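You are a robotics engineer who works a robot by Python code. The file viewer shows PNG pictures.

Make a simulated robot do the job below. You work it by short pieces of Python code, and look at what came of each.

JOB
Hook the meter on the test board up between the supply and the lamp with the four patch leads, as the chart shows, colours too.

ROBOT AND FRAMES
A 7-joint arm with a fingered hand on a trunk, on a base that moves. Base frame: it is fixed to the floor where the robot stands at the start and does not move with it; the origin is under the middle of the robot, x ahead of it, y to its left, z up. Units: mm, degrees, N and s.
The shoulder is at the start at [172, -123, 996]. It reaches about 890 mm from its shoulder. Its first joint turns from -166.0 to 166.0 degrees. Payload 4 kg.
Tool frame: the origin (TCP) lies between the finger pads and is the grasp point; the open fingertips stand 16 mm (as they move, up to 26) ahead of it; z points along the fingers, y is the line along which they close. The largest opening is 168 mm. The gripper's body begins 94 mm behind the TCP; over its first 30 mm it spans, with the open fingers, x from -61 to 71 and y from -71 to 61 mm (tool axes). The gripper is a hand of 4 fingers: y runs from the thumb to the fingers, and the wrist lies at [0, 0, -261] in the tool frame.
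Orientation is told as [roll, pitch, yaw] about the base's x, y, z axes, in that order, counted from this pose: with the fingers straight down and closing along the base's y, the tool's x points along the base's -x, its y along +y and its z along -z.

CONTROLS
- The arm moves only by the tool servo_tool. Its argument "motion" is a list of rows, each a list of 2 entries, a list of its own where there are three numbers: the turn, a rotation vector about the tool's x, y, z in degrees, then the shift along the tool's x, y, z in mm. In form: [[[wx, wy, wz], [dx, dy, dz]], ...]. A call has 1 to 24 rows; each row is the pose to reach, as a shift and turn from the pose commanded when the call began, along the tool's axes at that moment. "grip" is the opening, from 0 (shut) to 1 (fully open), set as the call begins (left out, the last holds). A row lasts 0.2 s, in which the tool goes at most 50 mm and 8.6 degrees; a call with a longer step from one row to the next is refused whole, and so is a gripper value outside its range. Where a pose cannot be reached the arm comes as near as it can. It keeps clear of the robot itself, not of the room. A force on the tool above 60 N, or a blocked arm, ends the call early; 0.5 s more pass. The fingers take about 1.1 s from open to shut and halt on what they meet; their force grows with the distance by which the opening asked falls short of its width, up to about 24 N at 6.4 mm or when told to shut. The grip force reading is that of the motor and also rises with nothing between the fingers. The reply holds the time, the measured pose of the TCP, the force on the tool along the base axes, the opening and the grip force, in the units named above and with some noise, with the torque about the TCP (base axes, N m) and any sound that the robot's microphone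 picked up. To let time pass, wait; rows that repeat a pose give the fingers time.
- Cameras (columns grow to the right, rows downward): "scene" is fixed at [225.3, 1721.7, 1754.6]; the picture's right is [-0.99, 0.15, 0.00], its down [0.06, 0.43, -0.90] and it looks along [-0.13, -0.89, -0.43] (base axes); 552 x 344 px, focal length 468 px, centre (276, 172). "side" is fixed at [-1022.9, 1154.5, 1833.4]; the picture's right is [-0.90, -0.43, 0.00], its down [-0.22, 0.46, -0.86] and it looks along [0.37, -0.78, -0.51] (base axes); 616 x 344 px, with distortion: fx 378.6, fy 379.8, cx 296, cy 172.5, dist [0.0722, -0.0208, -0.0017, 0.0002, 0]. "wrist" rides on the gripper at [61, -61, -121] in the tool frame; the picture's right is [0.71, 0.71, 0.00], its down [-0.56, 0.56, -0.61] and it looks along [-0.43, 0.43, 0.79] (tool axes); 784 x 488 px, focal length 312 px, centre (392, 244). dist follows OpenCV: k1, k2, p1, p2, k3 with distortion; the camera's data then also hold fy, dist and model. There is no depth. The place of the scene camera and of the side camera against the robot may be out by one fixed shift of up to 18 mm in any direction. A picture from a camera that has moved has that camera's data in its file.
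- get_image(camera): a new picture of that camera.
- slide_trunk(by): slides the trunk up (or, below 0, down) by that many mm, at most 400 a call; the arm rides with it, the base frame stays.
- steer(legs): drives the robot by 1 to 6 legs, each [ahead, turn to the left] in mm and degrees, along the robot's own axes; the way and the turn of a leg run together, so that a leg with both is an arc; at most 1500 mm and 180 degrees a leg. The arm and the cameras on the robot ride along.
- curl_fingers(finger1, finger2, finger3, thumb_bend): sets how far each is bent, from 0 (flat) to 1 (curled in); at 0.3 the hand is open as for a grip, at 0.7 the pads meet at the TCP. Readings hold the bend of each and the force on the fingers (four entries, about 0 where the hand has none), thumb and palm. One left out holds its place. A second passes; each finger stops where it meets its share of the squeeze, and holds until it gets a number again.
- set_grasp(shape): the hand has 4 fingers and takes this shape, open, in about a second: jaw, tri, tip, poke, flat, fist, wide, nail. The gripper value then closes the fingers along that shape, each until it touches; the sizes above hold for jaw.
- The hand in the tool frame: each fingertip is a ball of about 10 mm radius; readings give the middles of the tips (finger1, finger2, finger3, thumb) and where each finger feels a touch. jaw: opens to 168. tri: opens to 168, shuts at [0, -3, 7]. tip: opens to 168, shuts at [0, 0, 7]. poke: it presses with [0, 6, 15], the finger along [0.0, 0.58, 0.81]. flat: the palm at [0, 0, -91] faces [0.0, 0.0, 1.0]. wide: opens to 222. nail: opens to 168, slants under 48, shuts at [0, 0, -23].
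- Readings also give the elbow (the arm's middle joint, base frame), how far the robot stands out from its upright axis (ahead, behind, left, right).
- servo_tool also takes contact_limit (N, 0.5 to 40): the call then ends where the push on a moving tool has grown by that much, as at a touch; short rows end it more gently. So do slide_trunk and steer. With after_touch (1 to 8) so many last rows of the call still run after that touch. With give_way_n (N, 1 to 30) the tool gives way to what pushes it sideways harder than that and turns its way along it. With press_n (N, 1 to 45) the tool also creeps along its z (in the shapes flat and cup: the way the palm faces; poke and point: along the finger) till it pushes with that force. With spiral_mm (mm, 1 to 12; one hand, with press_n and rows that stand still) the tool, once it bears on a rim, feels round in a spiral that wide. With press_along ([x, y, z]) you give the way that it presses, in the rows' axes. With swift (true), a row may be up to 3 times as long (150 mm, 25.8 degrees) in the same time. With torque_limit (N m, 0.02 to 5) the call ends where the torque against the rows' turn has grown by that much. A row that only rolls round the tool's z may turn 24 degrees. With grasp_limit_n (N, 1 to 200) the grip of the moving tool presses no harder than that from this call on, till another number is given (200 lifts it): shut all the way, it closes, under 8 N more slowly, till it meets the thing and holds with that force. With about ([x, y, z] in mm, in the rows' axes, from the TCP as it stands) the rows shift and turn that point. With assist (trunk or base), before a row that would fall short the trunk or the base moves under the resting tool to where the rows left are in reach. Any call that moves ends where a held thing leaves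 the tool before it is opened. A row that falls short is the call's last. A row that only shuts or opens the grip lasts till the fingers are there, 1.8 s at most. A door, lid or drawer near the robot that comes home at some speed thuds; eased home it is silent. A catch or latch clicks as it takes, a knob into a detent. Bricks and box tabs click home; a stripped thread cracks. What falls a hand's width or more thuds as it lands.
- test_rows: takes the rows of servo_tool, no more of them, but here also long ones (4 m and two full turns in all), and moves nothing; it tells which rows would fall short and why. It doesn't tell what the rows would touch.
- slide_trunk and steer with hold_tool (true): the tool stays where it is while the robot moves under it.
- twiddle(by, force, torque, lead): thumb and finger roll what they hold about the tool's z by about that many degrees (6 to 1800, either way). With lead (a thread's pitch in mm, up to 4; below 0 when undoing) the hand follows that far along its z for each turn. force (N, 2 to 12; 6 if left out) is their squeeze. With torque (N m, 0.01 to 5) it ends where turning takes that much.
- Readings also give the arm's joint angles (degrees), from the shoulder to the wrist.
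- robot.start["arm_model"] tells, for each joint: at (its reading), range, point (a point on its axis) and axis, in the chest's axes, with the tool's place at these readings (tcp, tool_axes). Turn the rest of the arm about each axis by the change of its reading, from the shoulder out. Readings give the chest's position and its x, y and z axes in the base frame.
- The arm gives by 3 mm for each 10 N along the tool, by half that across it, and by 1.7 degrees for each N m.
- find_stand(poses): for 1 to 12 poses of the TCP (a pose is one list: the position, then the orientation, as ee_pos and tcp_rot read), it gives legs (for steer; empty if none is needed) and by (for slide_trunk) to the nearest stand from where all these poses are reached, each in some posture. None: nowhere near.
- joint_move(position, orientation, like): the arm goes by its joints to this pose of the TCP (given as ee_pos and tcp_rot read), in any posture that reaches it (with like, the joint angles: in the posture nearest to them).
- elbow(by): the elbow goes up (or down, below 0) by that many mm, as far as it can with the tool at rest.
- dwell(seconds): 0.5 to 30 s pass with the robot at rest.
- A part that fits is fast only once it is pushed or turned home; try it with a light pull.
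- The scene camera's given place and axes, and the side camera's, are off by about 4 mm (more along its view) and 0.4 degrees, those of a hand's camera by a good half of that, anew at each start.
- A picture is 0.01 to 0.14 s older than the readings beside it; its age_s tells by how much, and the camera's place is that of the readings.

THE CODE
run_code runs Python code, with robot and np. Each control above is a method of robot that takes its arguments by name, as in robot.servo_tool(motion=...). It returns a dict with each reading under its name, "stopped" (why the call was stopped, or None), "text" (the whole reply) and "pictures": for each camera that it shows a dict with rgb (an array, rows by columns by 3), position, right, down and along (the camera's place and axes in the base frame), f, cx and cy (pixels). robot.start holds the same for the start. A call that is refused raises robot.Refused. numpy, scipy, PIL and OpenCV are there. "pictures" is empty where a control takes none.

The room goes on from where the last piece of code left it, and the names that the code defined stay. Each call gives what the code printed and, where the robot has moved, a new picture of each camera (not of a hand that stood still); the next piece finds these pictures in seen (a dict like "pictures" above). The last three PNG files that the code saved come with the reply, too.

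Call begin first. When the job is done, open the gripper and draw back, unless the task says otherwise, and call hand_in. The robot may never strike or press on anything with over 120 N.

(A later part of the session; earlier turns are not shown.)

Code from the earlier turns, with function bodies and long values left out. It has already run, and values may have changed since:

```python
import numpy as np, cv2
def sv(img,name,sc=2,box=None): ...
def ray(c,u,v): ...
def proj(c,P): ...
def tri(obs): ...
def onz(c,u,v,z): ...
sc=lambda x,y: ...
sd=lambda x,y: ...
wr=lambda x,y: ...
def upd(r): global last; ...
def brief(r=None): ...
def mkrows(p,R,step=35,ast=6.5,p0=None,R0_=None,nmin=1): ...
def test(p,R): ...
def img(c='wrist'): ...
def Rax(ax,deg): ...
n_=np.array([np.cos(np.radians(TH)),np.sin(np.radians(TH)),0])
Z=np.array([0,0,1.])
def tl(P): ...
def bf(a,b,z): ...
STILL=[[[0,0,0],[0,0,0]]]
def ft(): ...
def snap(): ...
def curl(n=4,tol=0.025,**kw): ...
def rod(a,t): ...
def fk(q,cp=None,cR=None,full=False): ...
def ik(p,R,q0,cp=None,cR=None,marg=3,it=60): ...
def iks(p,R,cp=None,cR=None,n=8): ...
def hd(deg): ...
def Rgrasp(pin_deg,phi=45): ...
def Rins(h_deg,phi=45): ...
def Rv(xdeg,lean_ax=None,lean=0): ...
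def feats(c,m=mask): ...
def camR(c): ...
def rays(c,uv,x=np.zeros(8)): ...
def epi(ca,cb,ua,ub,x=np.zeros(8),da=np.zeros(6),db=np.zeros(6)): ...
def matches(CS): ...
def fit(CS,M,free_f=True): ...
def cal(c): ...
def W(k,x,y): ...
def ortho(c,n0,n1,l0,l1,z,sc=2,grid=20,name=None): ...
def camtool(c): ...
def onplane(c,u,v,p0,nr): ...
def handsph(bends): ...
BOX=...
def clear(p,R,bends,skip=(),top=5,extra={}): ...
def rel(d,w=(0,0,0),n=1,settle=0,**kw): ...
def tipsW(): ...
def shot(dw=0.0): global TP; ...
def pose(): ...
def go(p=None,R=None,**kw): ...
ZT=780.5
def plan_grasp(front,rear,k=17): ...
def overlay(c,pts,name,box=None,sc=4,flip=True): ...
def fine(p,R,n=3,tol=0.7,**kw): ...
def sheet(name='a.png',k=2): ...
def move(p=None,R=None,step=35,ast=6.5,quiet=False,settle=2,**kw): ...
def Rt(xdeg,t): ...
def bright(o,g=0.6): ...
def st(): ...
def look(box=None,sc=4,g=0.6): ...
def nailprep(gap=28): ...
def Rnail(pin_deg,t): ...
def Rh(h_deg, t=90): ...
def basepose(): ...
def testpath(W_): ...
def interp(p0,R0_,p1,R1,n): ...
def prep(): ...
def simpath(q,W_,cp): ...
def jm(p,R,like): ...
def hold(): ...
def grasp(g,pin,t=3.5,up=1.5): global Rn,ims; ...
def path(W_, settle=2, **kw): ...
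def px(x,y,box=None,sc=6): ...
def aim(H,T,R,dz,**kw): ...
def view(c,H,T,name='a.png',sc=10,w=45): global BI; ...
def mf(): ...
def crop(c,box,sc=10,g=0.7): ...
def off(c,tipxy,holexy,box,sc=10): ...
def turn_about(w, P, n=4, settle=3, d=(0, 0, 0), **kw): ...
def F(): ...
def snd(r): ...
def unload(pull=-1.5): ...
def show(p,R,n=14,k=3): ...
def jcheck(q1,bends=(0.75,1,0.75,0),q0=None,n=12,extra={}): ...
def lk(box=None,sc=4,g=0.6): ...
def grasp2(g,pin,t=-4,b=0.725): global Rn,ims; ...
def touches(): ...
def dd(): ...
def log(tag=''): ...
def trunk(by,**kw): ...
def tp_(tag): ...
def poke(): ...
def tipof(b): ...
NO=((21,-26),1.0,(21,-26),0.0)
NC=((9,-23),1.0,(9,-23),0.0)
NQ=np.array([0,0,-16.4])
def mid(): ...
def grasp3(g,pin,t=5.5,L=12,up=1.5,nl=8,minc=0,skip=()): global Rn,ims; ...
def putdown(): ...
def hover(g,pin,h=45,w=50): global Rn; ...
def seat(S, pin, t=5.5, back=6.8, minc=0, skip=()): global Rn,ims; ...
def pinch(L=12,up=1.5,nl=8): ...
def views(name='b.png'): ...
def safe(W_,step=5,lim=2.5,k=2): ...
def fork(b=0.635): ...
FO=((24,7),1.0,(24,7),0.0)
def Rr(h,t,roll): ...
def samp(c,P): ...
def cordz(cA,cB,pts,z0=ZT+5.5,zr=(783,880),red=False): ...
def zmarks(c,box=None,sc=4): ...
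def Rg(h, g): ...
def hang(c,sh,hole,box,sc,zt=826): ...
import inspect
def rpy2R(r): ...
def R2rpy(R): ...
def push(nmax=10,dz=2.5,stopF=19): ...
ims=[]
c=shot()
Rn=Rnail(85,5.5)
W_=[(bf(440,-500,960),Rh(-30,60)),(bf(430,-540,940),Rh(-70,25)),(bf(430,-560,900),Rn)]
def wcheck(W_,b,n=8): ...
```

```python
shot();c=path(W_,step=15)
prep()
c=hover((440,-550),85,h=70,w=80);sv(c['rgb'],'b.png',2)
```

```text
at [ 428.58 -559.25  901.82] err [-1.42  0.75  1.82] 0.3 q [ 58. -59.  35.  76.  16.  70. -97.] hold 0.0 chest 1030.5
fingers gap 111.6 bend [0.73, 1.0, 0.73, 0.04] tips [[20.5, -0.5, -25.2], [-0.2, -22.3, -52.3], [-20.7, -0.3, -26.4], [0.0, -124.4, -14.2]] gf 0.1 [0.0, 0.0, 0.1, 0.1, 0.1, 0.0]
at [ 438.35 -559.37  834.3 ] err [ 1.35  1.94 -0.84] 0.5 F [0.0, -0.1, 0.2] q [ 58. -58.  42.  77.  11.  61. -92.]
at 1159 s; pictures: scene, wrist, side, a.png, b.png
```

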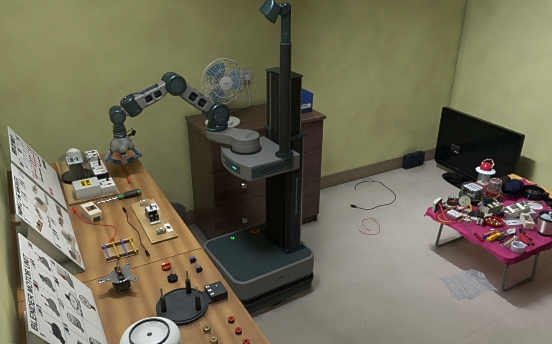

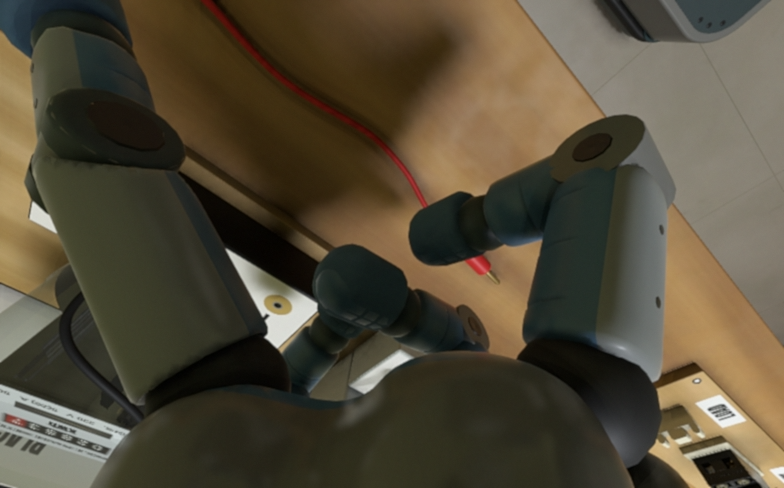

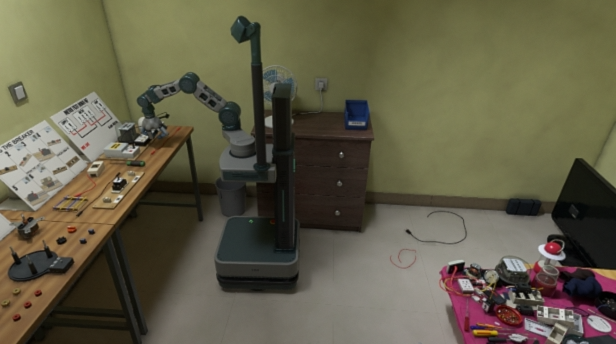

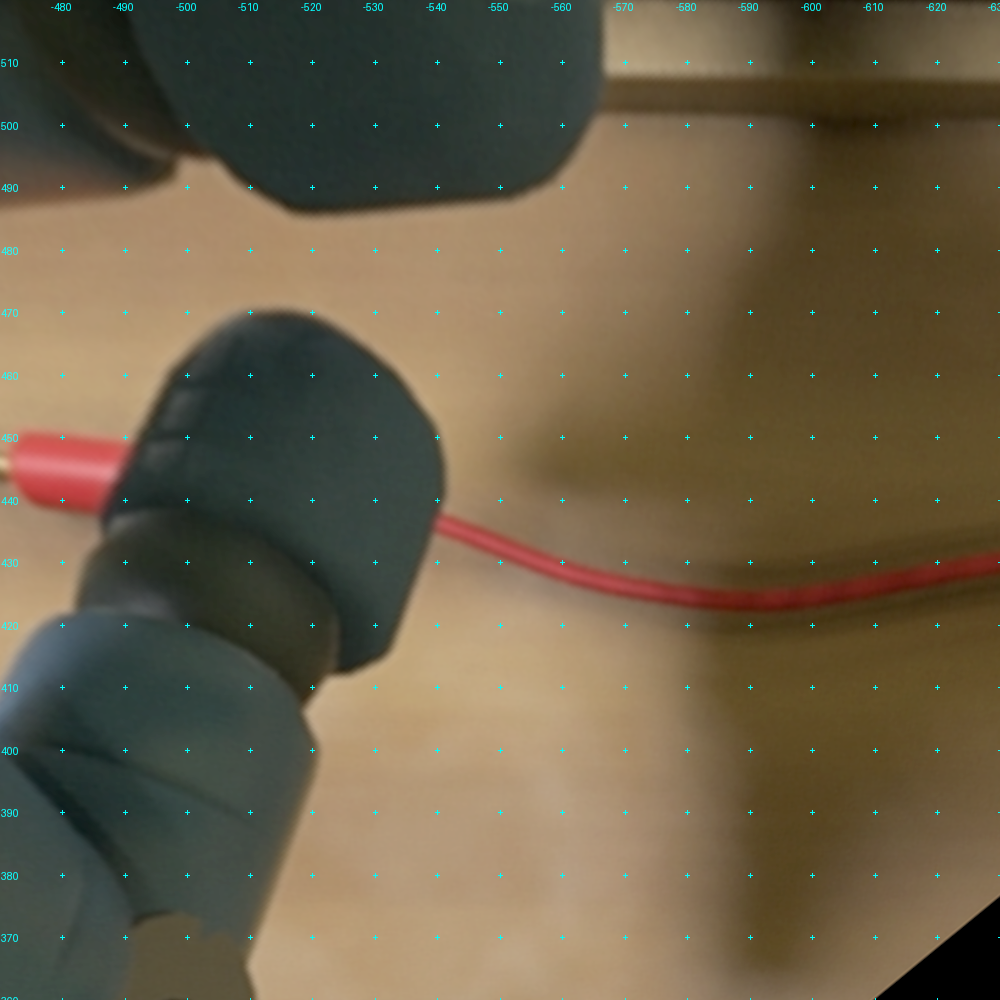

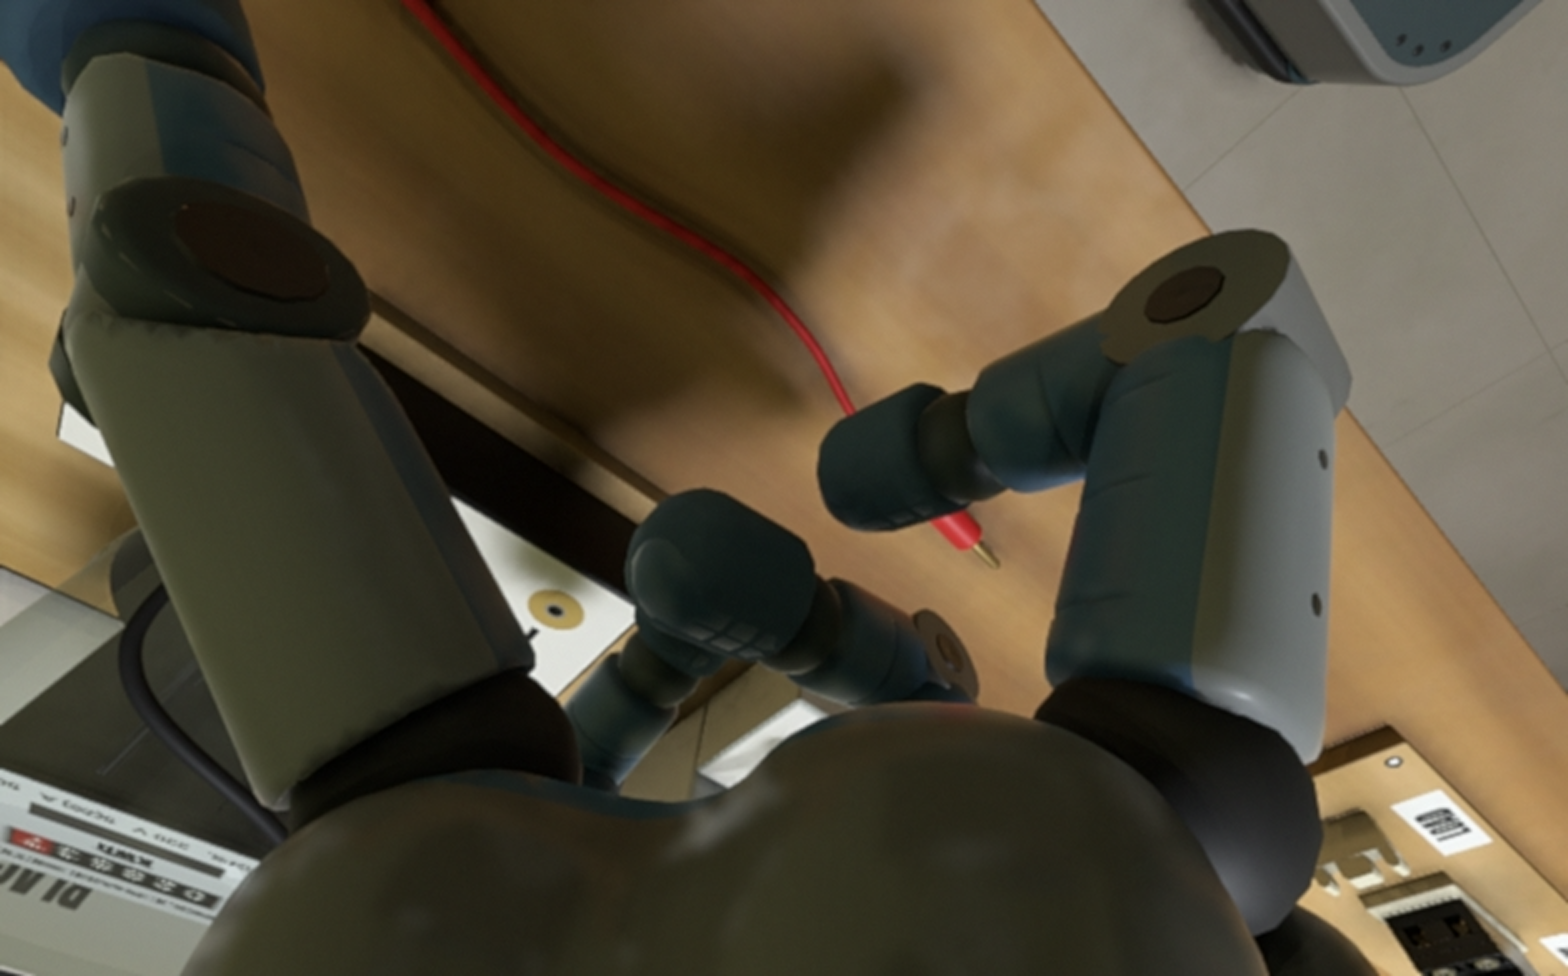

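```python
c=grasp3((426,-581),85,t=5.5,L=12,up=0.5,nl=5)
trunk(8);c=lk();trunk(12);c=lk();ims=ims[-4:];sheet();sv(c['rgb'],'b.png',2)
```

```text
[(-1.2, 'metT', 'f3dist1.0'), (11.5, 'board', 'f3dist0.8'), (54.7, 'pM3', 'f3dist1.0')]
Traceback (most recent call last):
  File "code153", line 1, in <module>
    c=grasp3((426,-581),85,t=5.5,L=12,up=0.5,nl=5)
  File "code114", line 7, in grasp3
    assert cl[0][0]>=minc
           ^^^^^^^^^^^^^^
AssertionError
at 1159 s; pictures: none, as the robot has not moved
```

```python
for g in[(426,-578),(425,-588),(427,-570)]:
  for pin in(75,95,100,105,110):
    R=Rnail(pin,5.5);print(g,pin,clear(bf(*g,ZT)-R@NQ,R,NO,skip=('table',),top=2))
```

```text
(426, -578) 75 [(0.5, 'metT', 'f3dist1.0'), (12.3, 'board', 'f3dist0.8')]
(426, -578) 95 [(-0.6, 'metT', 'f3dist1.0'), (11.7, 'board', 'f3dist0.8')]
(426, -578) 100 [(0.5, 'metT', 'f3dist1.0'), (12.3, 'board', 'f3dist0.8')]
(426, -578) 105 [(2.3, 'metT', 'f3dist1.0'), (12.6, 'board', 'f3dist1.0')]
(426, -578) 110 [(5.7, 'metT', 'f3dist1.0'), (13.1, 'board', 'f3dist1.0')]
(425, -588) 75 [(1.5, 'metT', 'f3dist1.0'), (12.5, 'board', 'f3dist1.0')]
(425, -588) 95 [(0.4, 'metT', 'f3dist1.0'), (12.3, 'board', 'f3dist0.8')]
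(425, -588) 100 [(1.5, 'metT', 'f3dist1.0'), (12.5, 'board', 'f3dist1.0')]
(425, -588) 105 [(3.2, 'metT', 'f3dist1.0'), (12.8, 'board', 'f3dist1.0')]
(425, -588) 110 [(5.5, 'metT', 'f3dist1.0'), (13.4, 'board', 'f3dist1.0')]
(427, -570) 75 [(-0.5, 'metT', 'f3dist1.0'), (11.7, 'board', 'f3dist0.8')]
(427, -570) 95 [(-1.6, 'metT', 'f3dist1.0'), (11.2, 'board', 'f3dist0.8')]
(427, -570) 100 [(-0.3, 'metT', 'f3dist1.0'), (11.7, 'board', 'f3dist0.8')]
(427, -570) 105 [(3.5, 'metT', 'f3dist1.0'), (12.4, 'board', 'f3dist1.0')]
(427, -570) 110 [(8.9, 'metT', 'f3dist1.0'), (12.9, 'board', 'f3dist1.0')]
at 1159 s; pictures: none, as the robot has not moved
```

```python
c=grasp3((424.5,-580),106,t=5.5,L=12,up=0.5,nl=5)
trunk(8);c=lk();trunk(12);c=lk();ims=ims[-4:];sheet();sv(c['rgb'],'b.png',2)
```

```text
[(4.2, 'metT', 'f3dist1.0'), (13.0, 'board', 'f3dist1.0'), (53.2, 'supT', 'f3dist1.0')]
at [ 422.8  -580.84  781.05] err [-2.14  0.67 -1.13] F [-0.5, 0.9, -0.2] q [  63.  -60.   45.   84.    8.   50. -112.] 
down z 764.1 tips [21.0, -0.4, -27.1] [-20.4, -0.2, -26.7] d [9.9, 10.0] ff 0.3 0.3 0.1 Fz 0.4 the force on the tool changed by as much as was asked; the commanded pose is now the measured one
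  tips [[21.0, -0.4, -27.1], [-0.2, -22.3, -52.3], [-20.4, -0.2, -26.7], [-0.2, -127.7, -17.2]] ff [0.3, 0.0, 0.3, 0.0, 0.1] gf 0.4 F [0.0, -0.7, 0.4] None 
  touch [[15.4, 5.3, -17.2], -, [-14.7, 6.2, -16.7], -]
mid [ 422.9 -579.5  790. ] thumb [ 458.5 -702.2  792.1]
closed z 765.6 tips [10.9, -0.3, -25.0] [-10.0, -0.2, -24.7] d [9.1, 8.4] ff 1.1 1.1 0.0 Fz 1.6 
  tips [[10.9, -0.3, -25.0], [-0.2, -22.3, -52.3], [-10.0, -0.2, -24.7], [0.7, -127.4, -14.6]] ff [1.1, 0.0, 1.1, 0.1, 0.0] gf 1.5 F [-0.3, 0.9, 1.6] [0.02, 0.23, 2.39] 
  touch [[5.0, 5.5, -15.9], -, [-5.6, 5.7, -16.3], -]
2 z 768.4 tips [9.4, -0.1, -22.2] [-8.6, 0.3, -23.5] d [None, None] ff 0.1 0.1 0.0 Fz 0.7 
up z 769.8 tips [9.4, -0.1, -22.2] [-8.6, 0.3, -23.5] d [None, None] ff 0.1 0.0 0.1 Fz -0.1 
  tips [[9.4, -0.1, -22.2], [-0.2, -22.3, -52.3], [-8.6, 0.3, -23.5], [0.7, -127.4, -14.6]] ff [0.1, 0.0, 0.0, 0.0, 0.1] gf 0.0 F [0.0, 0.7, -0.1] None 
  touch 
  tips [[9.4, -0.1, -22.2], [-0.2, -22.3, -52.3], [-8.6, 0.3, -23.5], [0.7, -127.4, -14.6]] ff [0.0, 0.0, 0.1, 0.0, 0.1] gf 0.2 F [0.0, -0.2, 0.8] None 
  touch 
  tips [[9.4, -0.1, -22.2], [-0.2, -22.3, -52.3], [-8.6, 0.3, -23.5], [0.7, -127.4, -14.6]] ff [0.0, 0.0, 0.0, 0.0, 0.0] gf 0.0 F [-0.8, 0.6, -0.3] None 
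  touch
at 1174 s; pictures: scene, wrist, side, a.png, b.png
```

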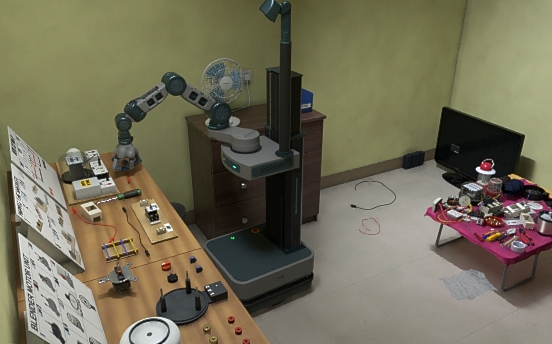

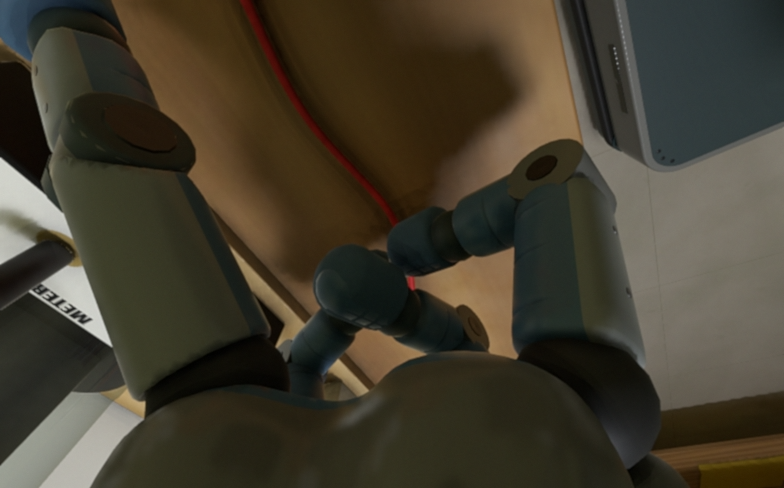

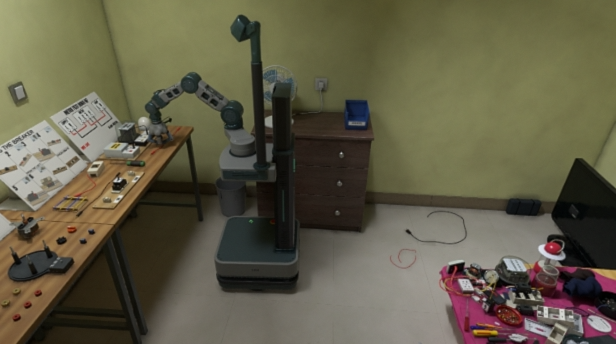

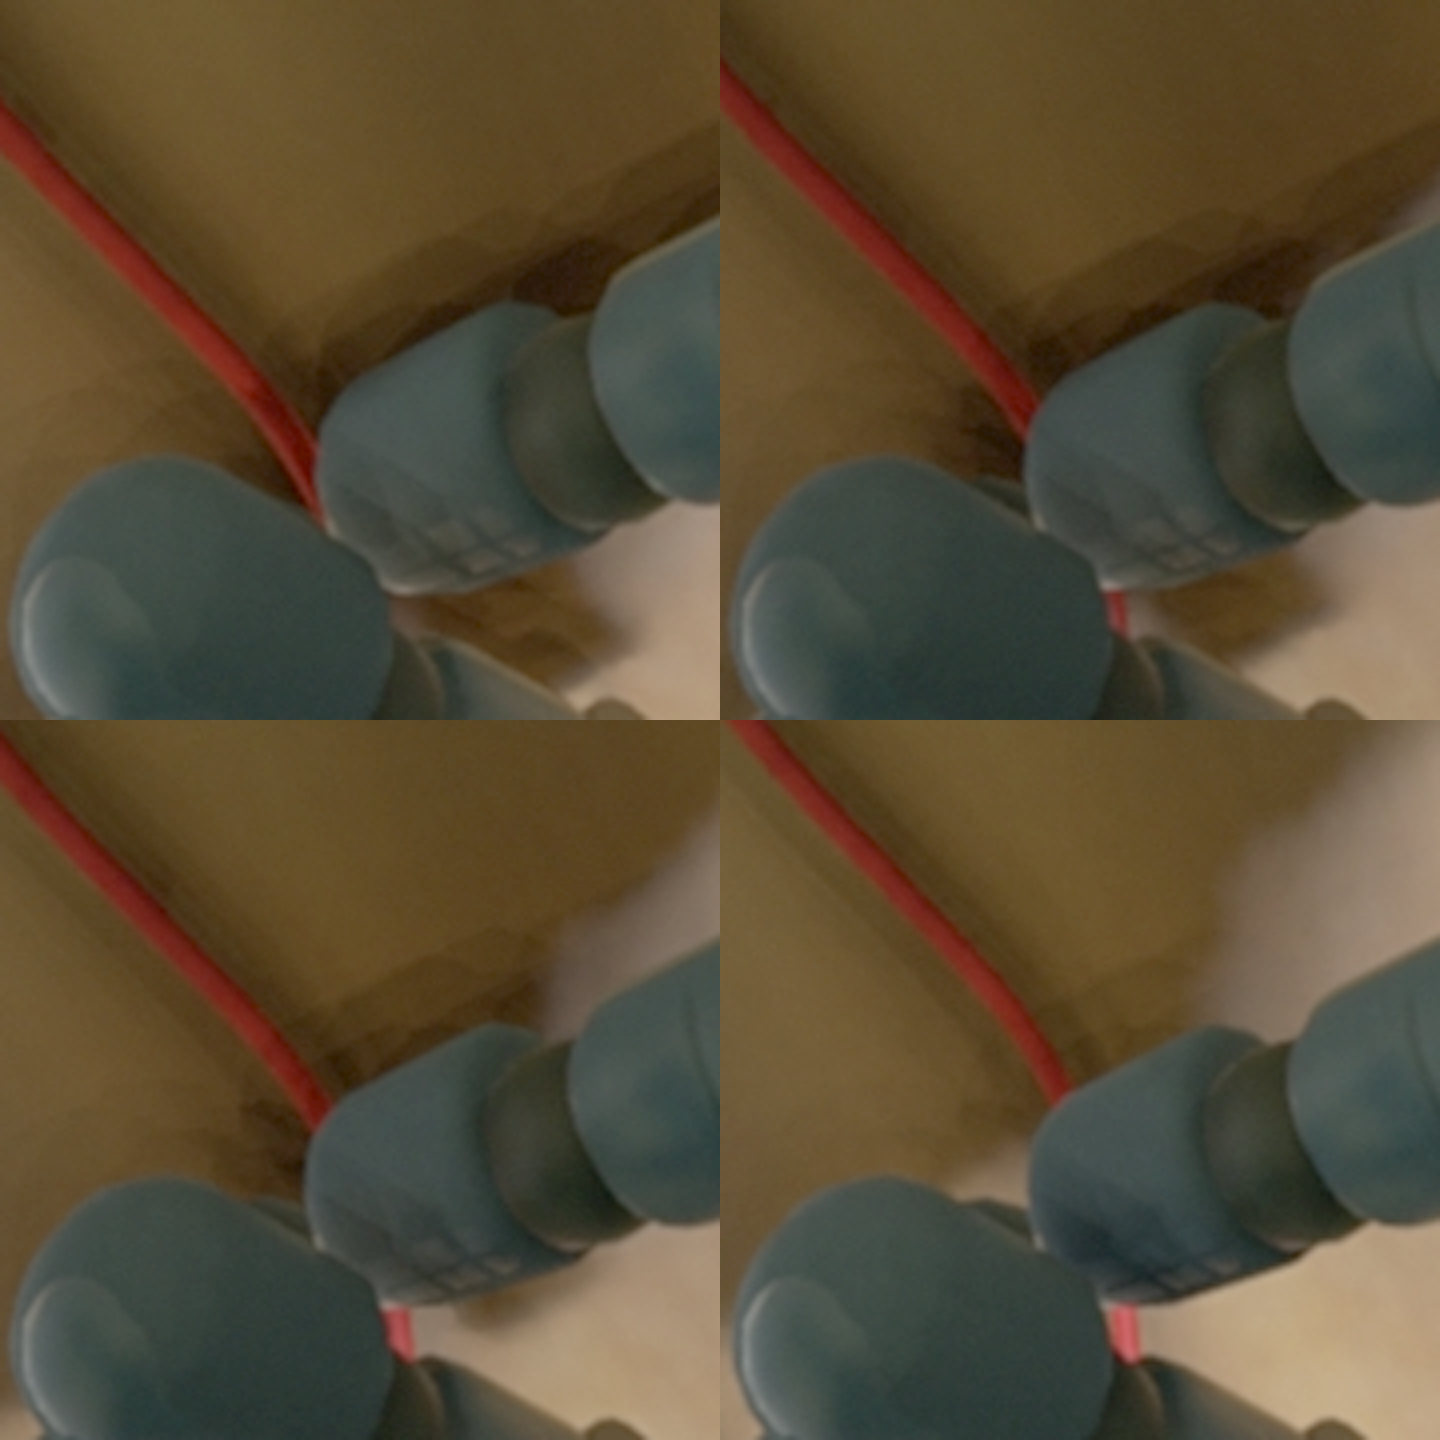

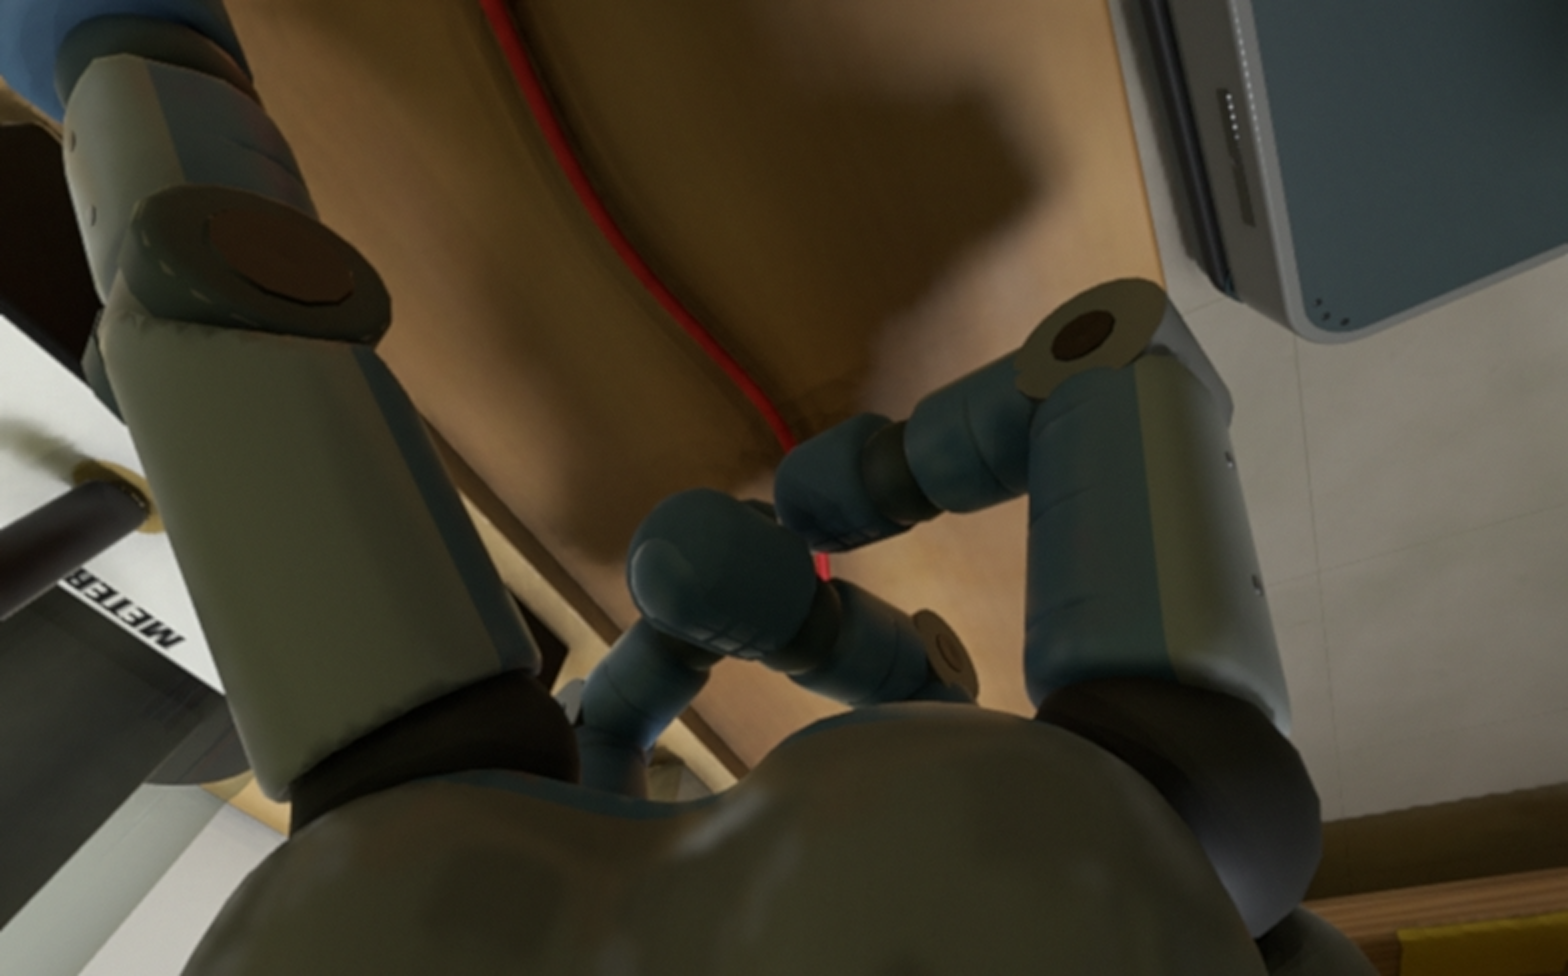

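```python
upd(robot.servo_tool(motion=STILL,grasp_limit_n=200))
shot();rel(110*Z,n=6,settle=2);c=shot()
def stand(n,l,h,z):
    R=np.array([hd(h),hd(h+90),Z]).T;return bf(n,l,z)+R@np.array([3.8,0,0]),R
GD=(-0.27,0.68,0.68)
def marg(p,R,S,sg=0,n=10):
    s=[(m,q) for m,q in iks(p,R,*S,n=n) if q[6]*sg>=0]
    return (round(s[0][0]),s[0][1].round().astype(int).tolist()) if s else None
PS={'grasp r1b':(bf(410,-830,765),Rnail(-90,5.5),1,1000),
 'lay':(bf(525,-820,810),Rnail(-45,5.5),1,1030),
 'dang LL h20':(bf(520,-820,950),Rg(20,GD),1,1080),
 'dang LL h50':(bf(520,-820,950),Rg(50,GD),1,1080),
 'push LL 0':(bf(526,-801,865),Rh(0,88),0,1030),
 'push LN 15':(bf(526,-841,865),Rh(15,88),0,1030),
 'push M4 15':(bf(526,-692,865),Rh(15,88),0,1030),
 'dang M2 h-40':(bf(536,-630,950),Rg(-40,GD),-1,1080),
 'push M2 -15':(bf(529,-616,865),Rh(-15,88),0,1030)}
print(basepose())
for s in[(-184,-402,2),(-90,-420,0),(-100,-430,-20)]:
    print(s)
    for k,(p,R,sg,z) in PS.items():print('  ',k,marg(p,R,stand(*s,z),sg))
```

```text
[-183.96 -401.65    2.3 ]
(-184, -402, 2)
   grasp r1b (40, [44, 0, 64, 44, -15, 75, 63])
   lay None
   dang LL h20 (38, [21, 34, 40, 85, -31, 14, 134])
   dang LL h50 (25, [54, 0, 63, 45, -59, 36, 138])
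   push LL 0 (23, [77, -31, 73, 78, -61, -38, 130])
   push LN 15 (9, [61, 0, 99, 20, -75, -6, 152])
   push M4 15 (17, [83, -44, 75, 76, -67, -31, 127])
   dang M2 h-40 (11, [19, -25, 42, 85, 54, 27, -161])
   push M2 -15 (26, [50, -31, 61, 119, -58, -87, 122])
(-90, -420, 0)
   grasp r1b (58, [64, -24, 44, 81, -8, 57, 57])
   lay (34, [36, 0, 66, 39, -5, 81, 13])
   dang LL h20 (43, [12, 54, 30, 104, -38, 12, 122])
   dang LL h50 (32, [60, -3, 41, 87, -52, 26, 117])
   push LL 0 (16, [99, -54, 70, 89, -68, -41, 120])
   push LN 15 (6, [87, -29, 81, 63, -78, -13, 128])
   push M4 15 (10, [102, -63, 71, 89, -74, -33, 115])
   dang M2 h-40 (27, [27, -44, 27, 112, 54, 25, -145])
   push M2 -15 (11, [101, -119, 67, 104, 73, -55, -109])
(-100, -430, -20)
   grasp r1b (59, [3, 27, 42, 86, -6, 56, 45])
   lay (37, [12, 3, 62, 45, -5, 78, 15])
   dang LL h20 (45, [-27, 73, 35, 96, -39, 15, 125])
   dang LL h50 (39, [64, -41, 44, 80, -45, 22, 126])
   push LL 0 (16, [75, -54, 69, 94, -68, -45, 117])
   push LN 15 (10, [74, -42, 80, 64, -74, -18, 129])
   push M4 15 (14, [84, -71, 71, 88, -70, -38, 119])
   dang M2 h-40 (20, [-31, 6, 26, 113, 48, 18, -152])
   push M2 -15 (10, [76, -120, 68, 102, 74, -49, -109])
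at 1176 s; pictures: scene, wrist, side
```

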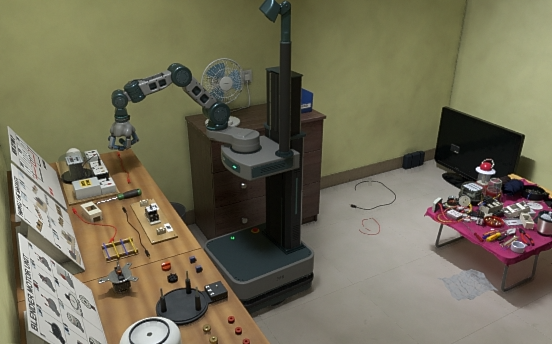

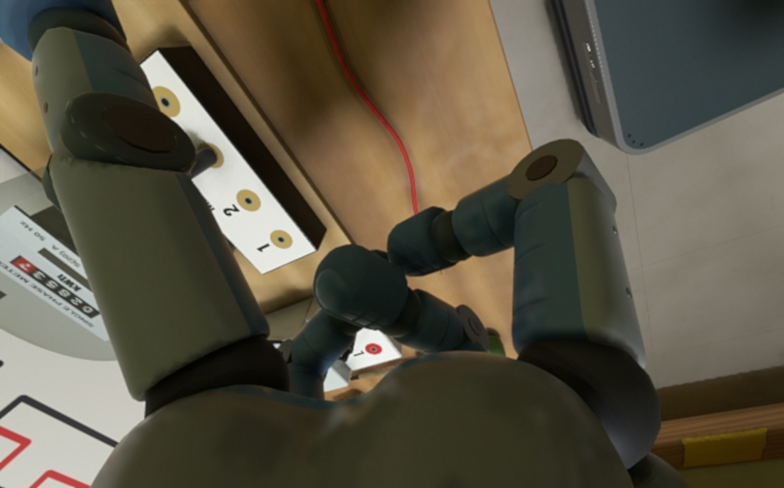

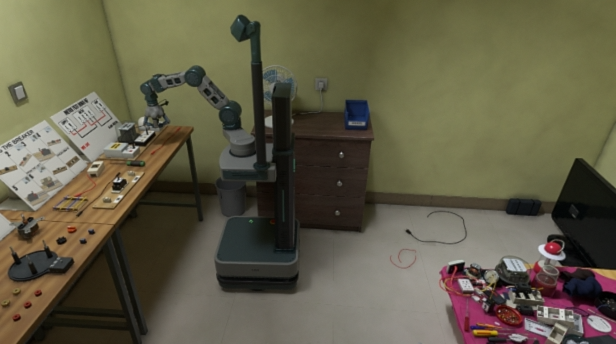

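```python
c=path([(bf(380,-600,940),Rnail(100,5.5)),(bf(370,-660,940),Rnail(10,5.5)),(bf(350,-760,920),Rnail(-90,5.5))],step=20)
r=upd(robot.steer(legs=[[70,0]]));print(basepose(),r['stopped'])
prep()
shot();c=hover((412,-835),-90,h=60,w=60);sv(c['rgb'],'b.png',2)
```

```text
at [ 350.74 -762.71  920.99] err [ 0.74 -2.71  0.99] 0.1 q [ 59. -21.  33.  75. -16.  74.  70.] hold 0.0 chest 1037.1
[-109.48 -399.61    2.4 ] None
fingers gap 113.4 bend [0.73, 1.0, 0.73, 0.0] tips [[20.9, -0.1, -25.7], [0.5, -23.0, -52.0], [-21.6, -0.1, -25.4], [0.6, -125.4, -14.6]] gf 0.1 [0.1, 0.0, 0.1, 0.1, 0.0, 0.0]
at [ 412.4  -819.92  825.8 ] err [-1.6   3.55  0.66] 0.2 F [0.2, -0.7, -0.3] q [ 61. -18.  47.  72. -10.  65.  58.]
at 1200 s; pictures: scene, wrist, side, a.png, b.png
```

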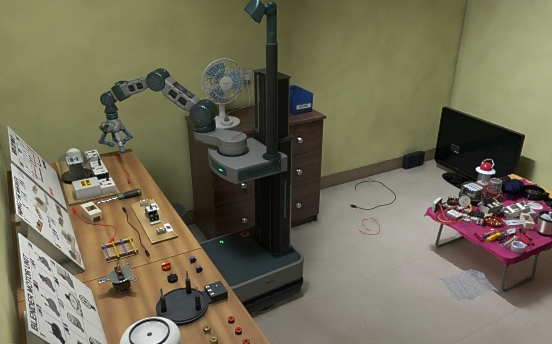

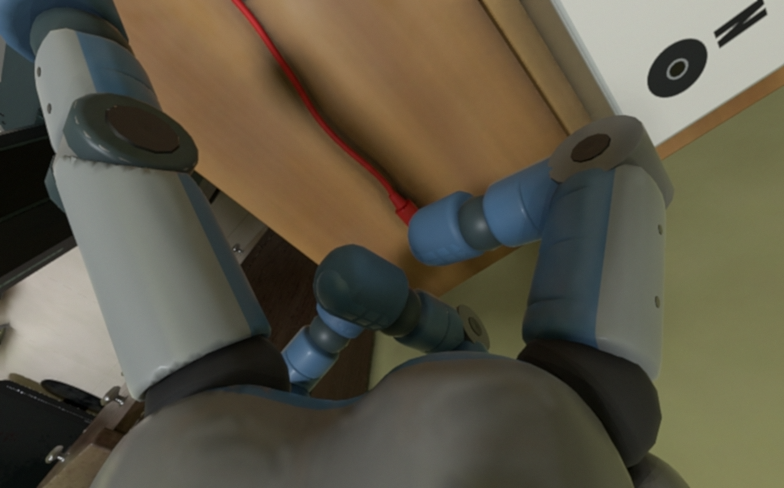

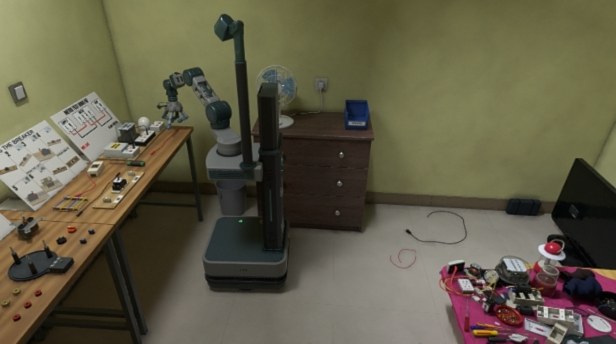

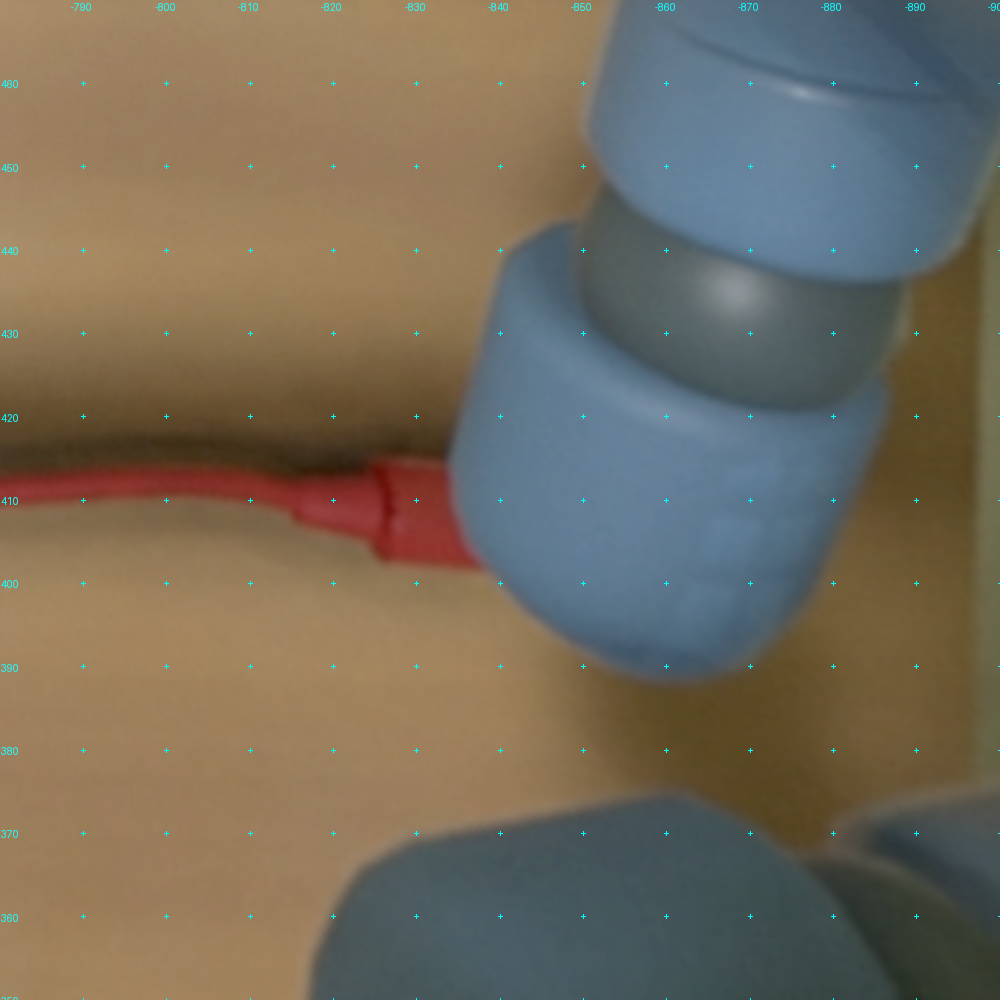

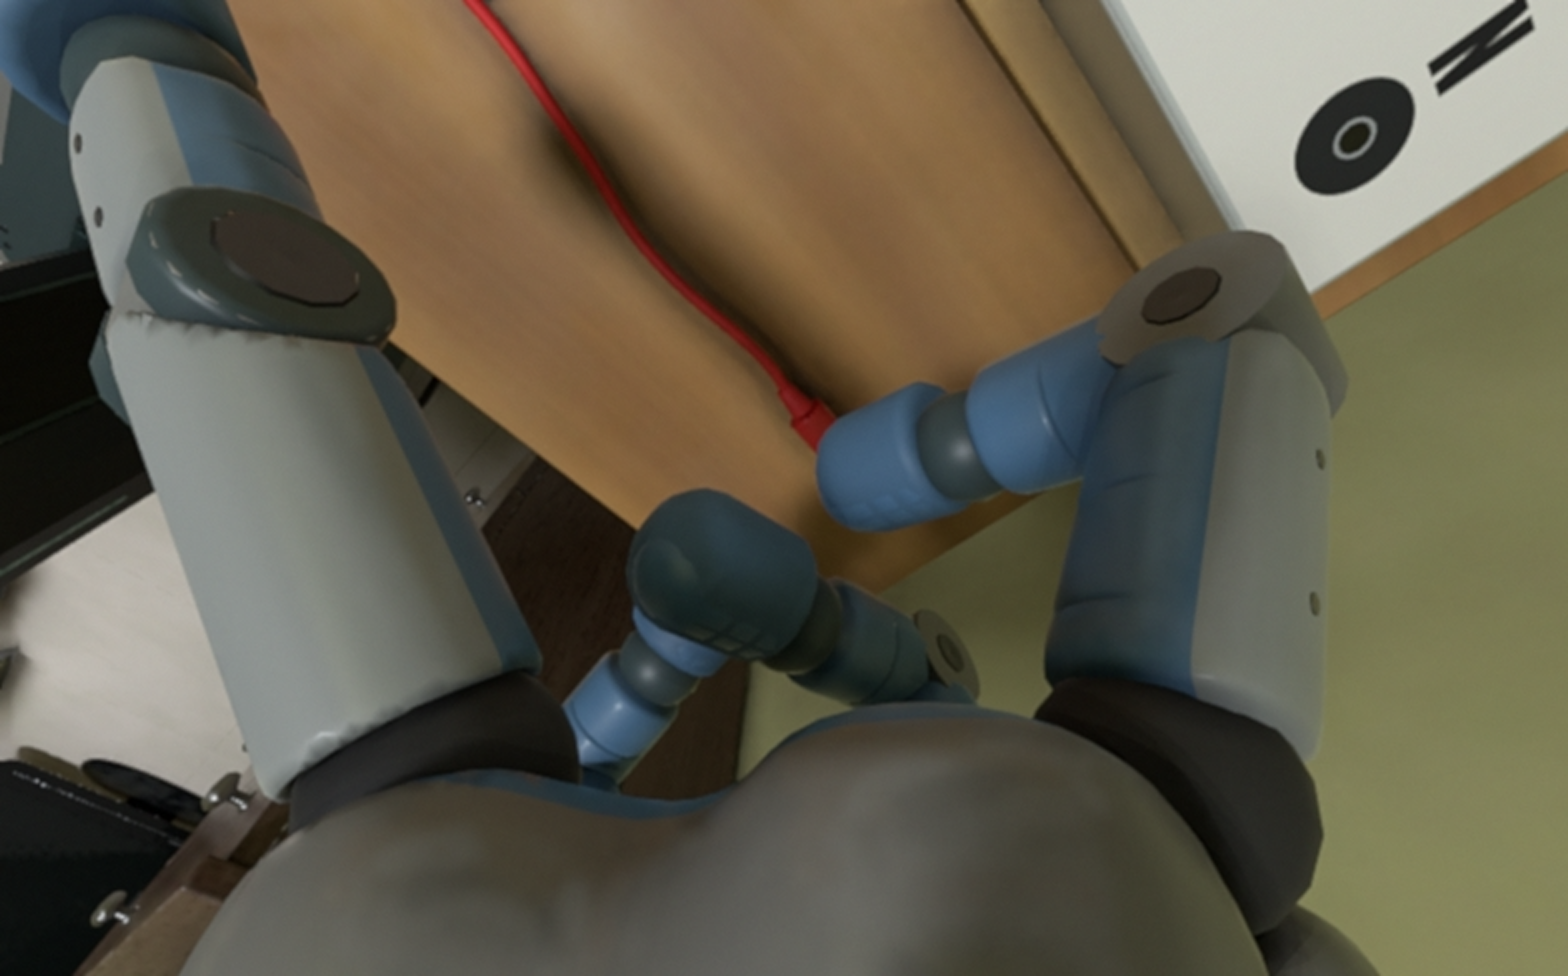

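```python
c=grasp3((408,-837),-95,t=6.5,L=12,up=1.5,nl=8)
```

```text
[(13.5, 'lampT', 'f1dist1.0'), (19.1, 'board', 'f1dist1.0'), (85.2, 'metT', 'f4tip')]
at [ 408.09 -835.56  781.48] err [-0.07 -0.41 -0.73] F [-0.4, -0.3, 0.5] q [ 61. -15.  53.  70. -11.  61.  61.] 
down z 764.6 tips [19.1, -0.3, -25.8] [-19.3, 0.8, -26.9] d [None, 9.2] ff 0.1 0.4 0.1 Fz 0.5 the force on the tool changed by as much as was asked; the commanded pose is now the measured one
  tips [[19.1, -0.3, -25.8], [0.5, -23.0, -52.0], [-19.3, 0.8, -26.9], [0.6, -125.4, -14.6]] ff [0.1, 0.1, 0.4, 0.0, 0.1] gf 0.2 F [0.8, 0.1, 0.5] None 
  touch [-, -, [-15.3, 6.3, -17.7], -]
mid [ 408.5 -838.3  790.3] thumb [ 419.1 -712.6  793.3]
closed z 768.5 tips [13.5, -0.2, -21.1] [-12.5, 0.0, -20.4] d [4.6, 3.5] ff 6.7 6.5 0.0 Fz 6.0 
  tips [[13.5, -0.2, -21.1], [0.5, -23.0, -52.0], [-12.5, 0.0, -20.4], [0.6, -125.4, -14.6]] ff [6.7, 0.0, 6.5, 0.1, 0.0] gf 6.9 F [1.0, -0.9, 6.0] [-0.01, 0.04, 6.1] 
  touch [[6.4, 2.3, -16.5], -, [-7.3, 1.6, -16.9], -]
2 z 770.2 tips [12.3, -0.3, -20.2] [-12.5, 0.0, -20.4] d [2.1, 2.7] ff 3.4 2.9 0.0 Fz 1.7 
5 z 773.0 tips [12.3, -0.3, -20.2] [-13.1, -0.1, -20.6] d [3.1, 2.7] ff 2.4 2.4 0.0 Fz -0.6 
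up z 777.3 tips [12.3, -0.3, -20.2] [-13.1, -0.1, -20.6] d [3.7, 3.2] ff 2.4 2.4 0.1 Fz -0.1 
  tips [[12.3, -0.3, -20.2], [0.5, -23.0, -52.0], [-13.1, -0.1, -20.6], [0.6, -125.4, -14.6]] ff [2.4, 0.1, 2.4, 0.0, 0.1] gf 2.4 F [-0.5, 0.2, -0.1] None 
  touch [[5.2, -0.5, -16.5], -, [-6.3, 0.5, -17.4], -]
up2 z 786.2 tips [12.3, -0.3, -20.2] [-13.1, -0.1, -20.6] d [3.2, 3.8] ff 2.4 2.4 0.0 Fz -1.0 
  tips [[12.3, -0.3, -20.2], [0.5, -23.0, -52.0], [-13.1, -0.1, -20.6], [0.6, -125.4, -14.6]] ff [2.4, 0.1, 2.4, 0.0, 0.0] gf 2.3 F [0.1, 0.1, -1.0] [-0.13, 0.02, -0.27] 
  touch [[5.4, 0.8, -17.0], -, [-6.3, 0.1, -16.8], -]
at 1215 s; pictures: scene, wrist, side, a.png
```

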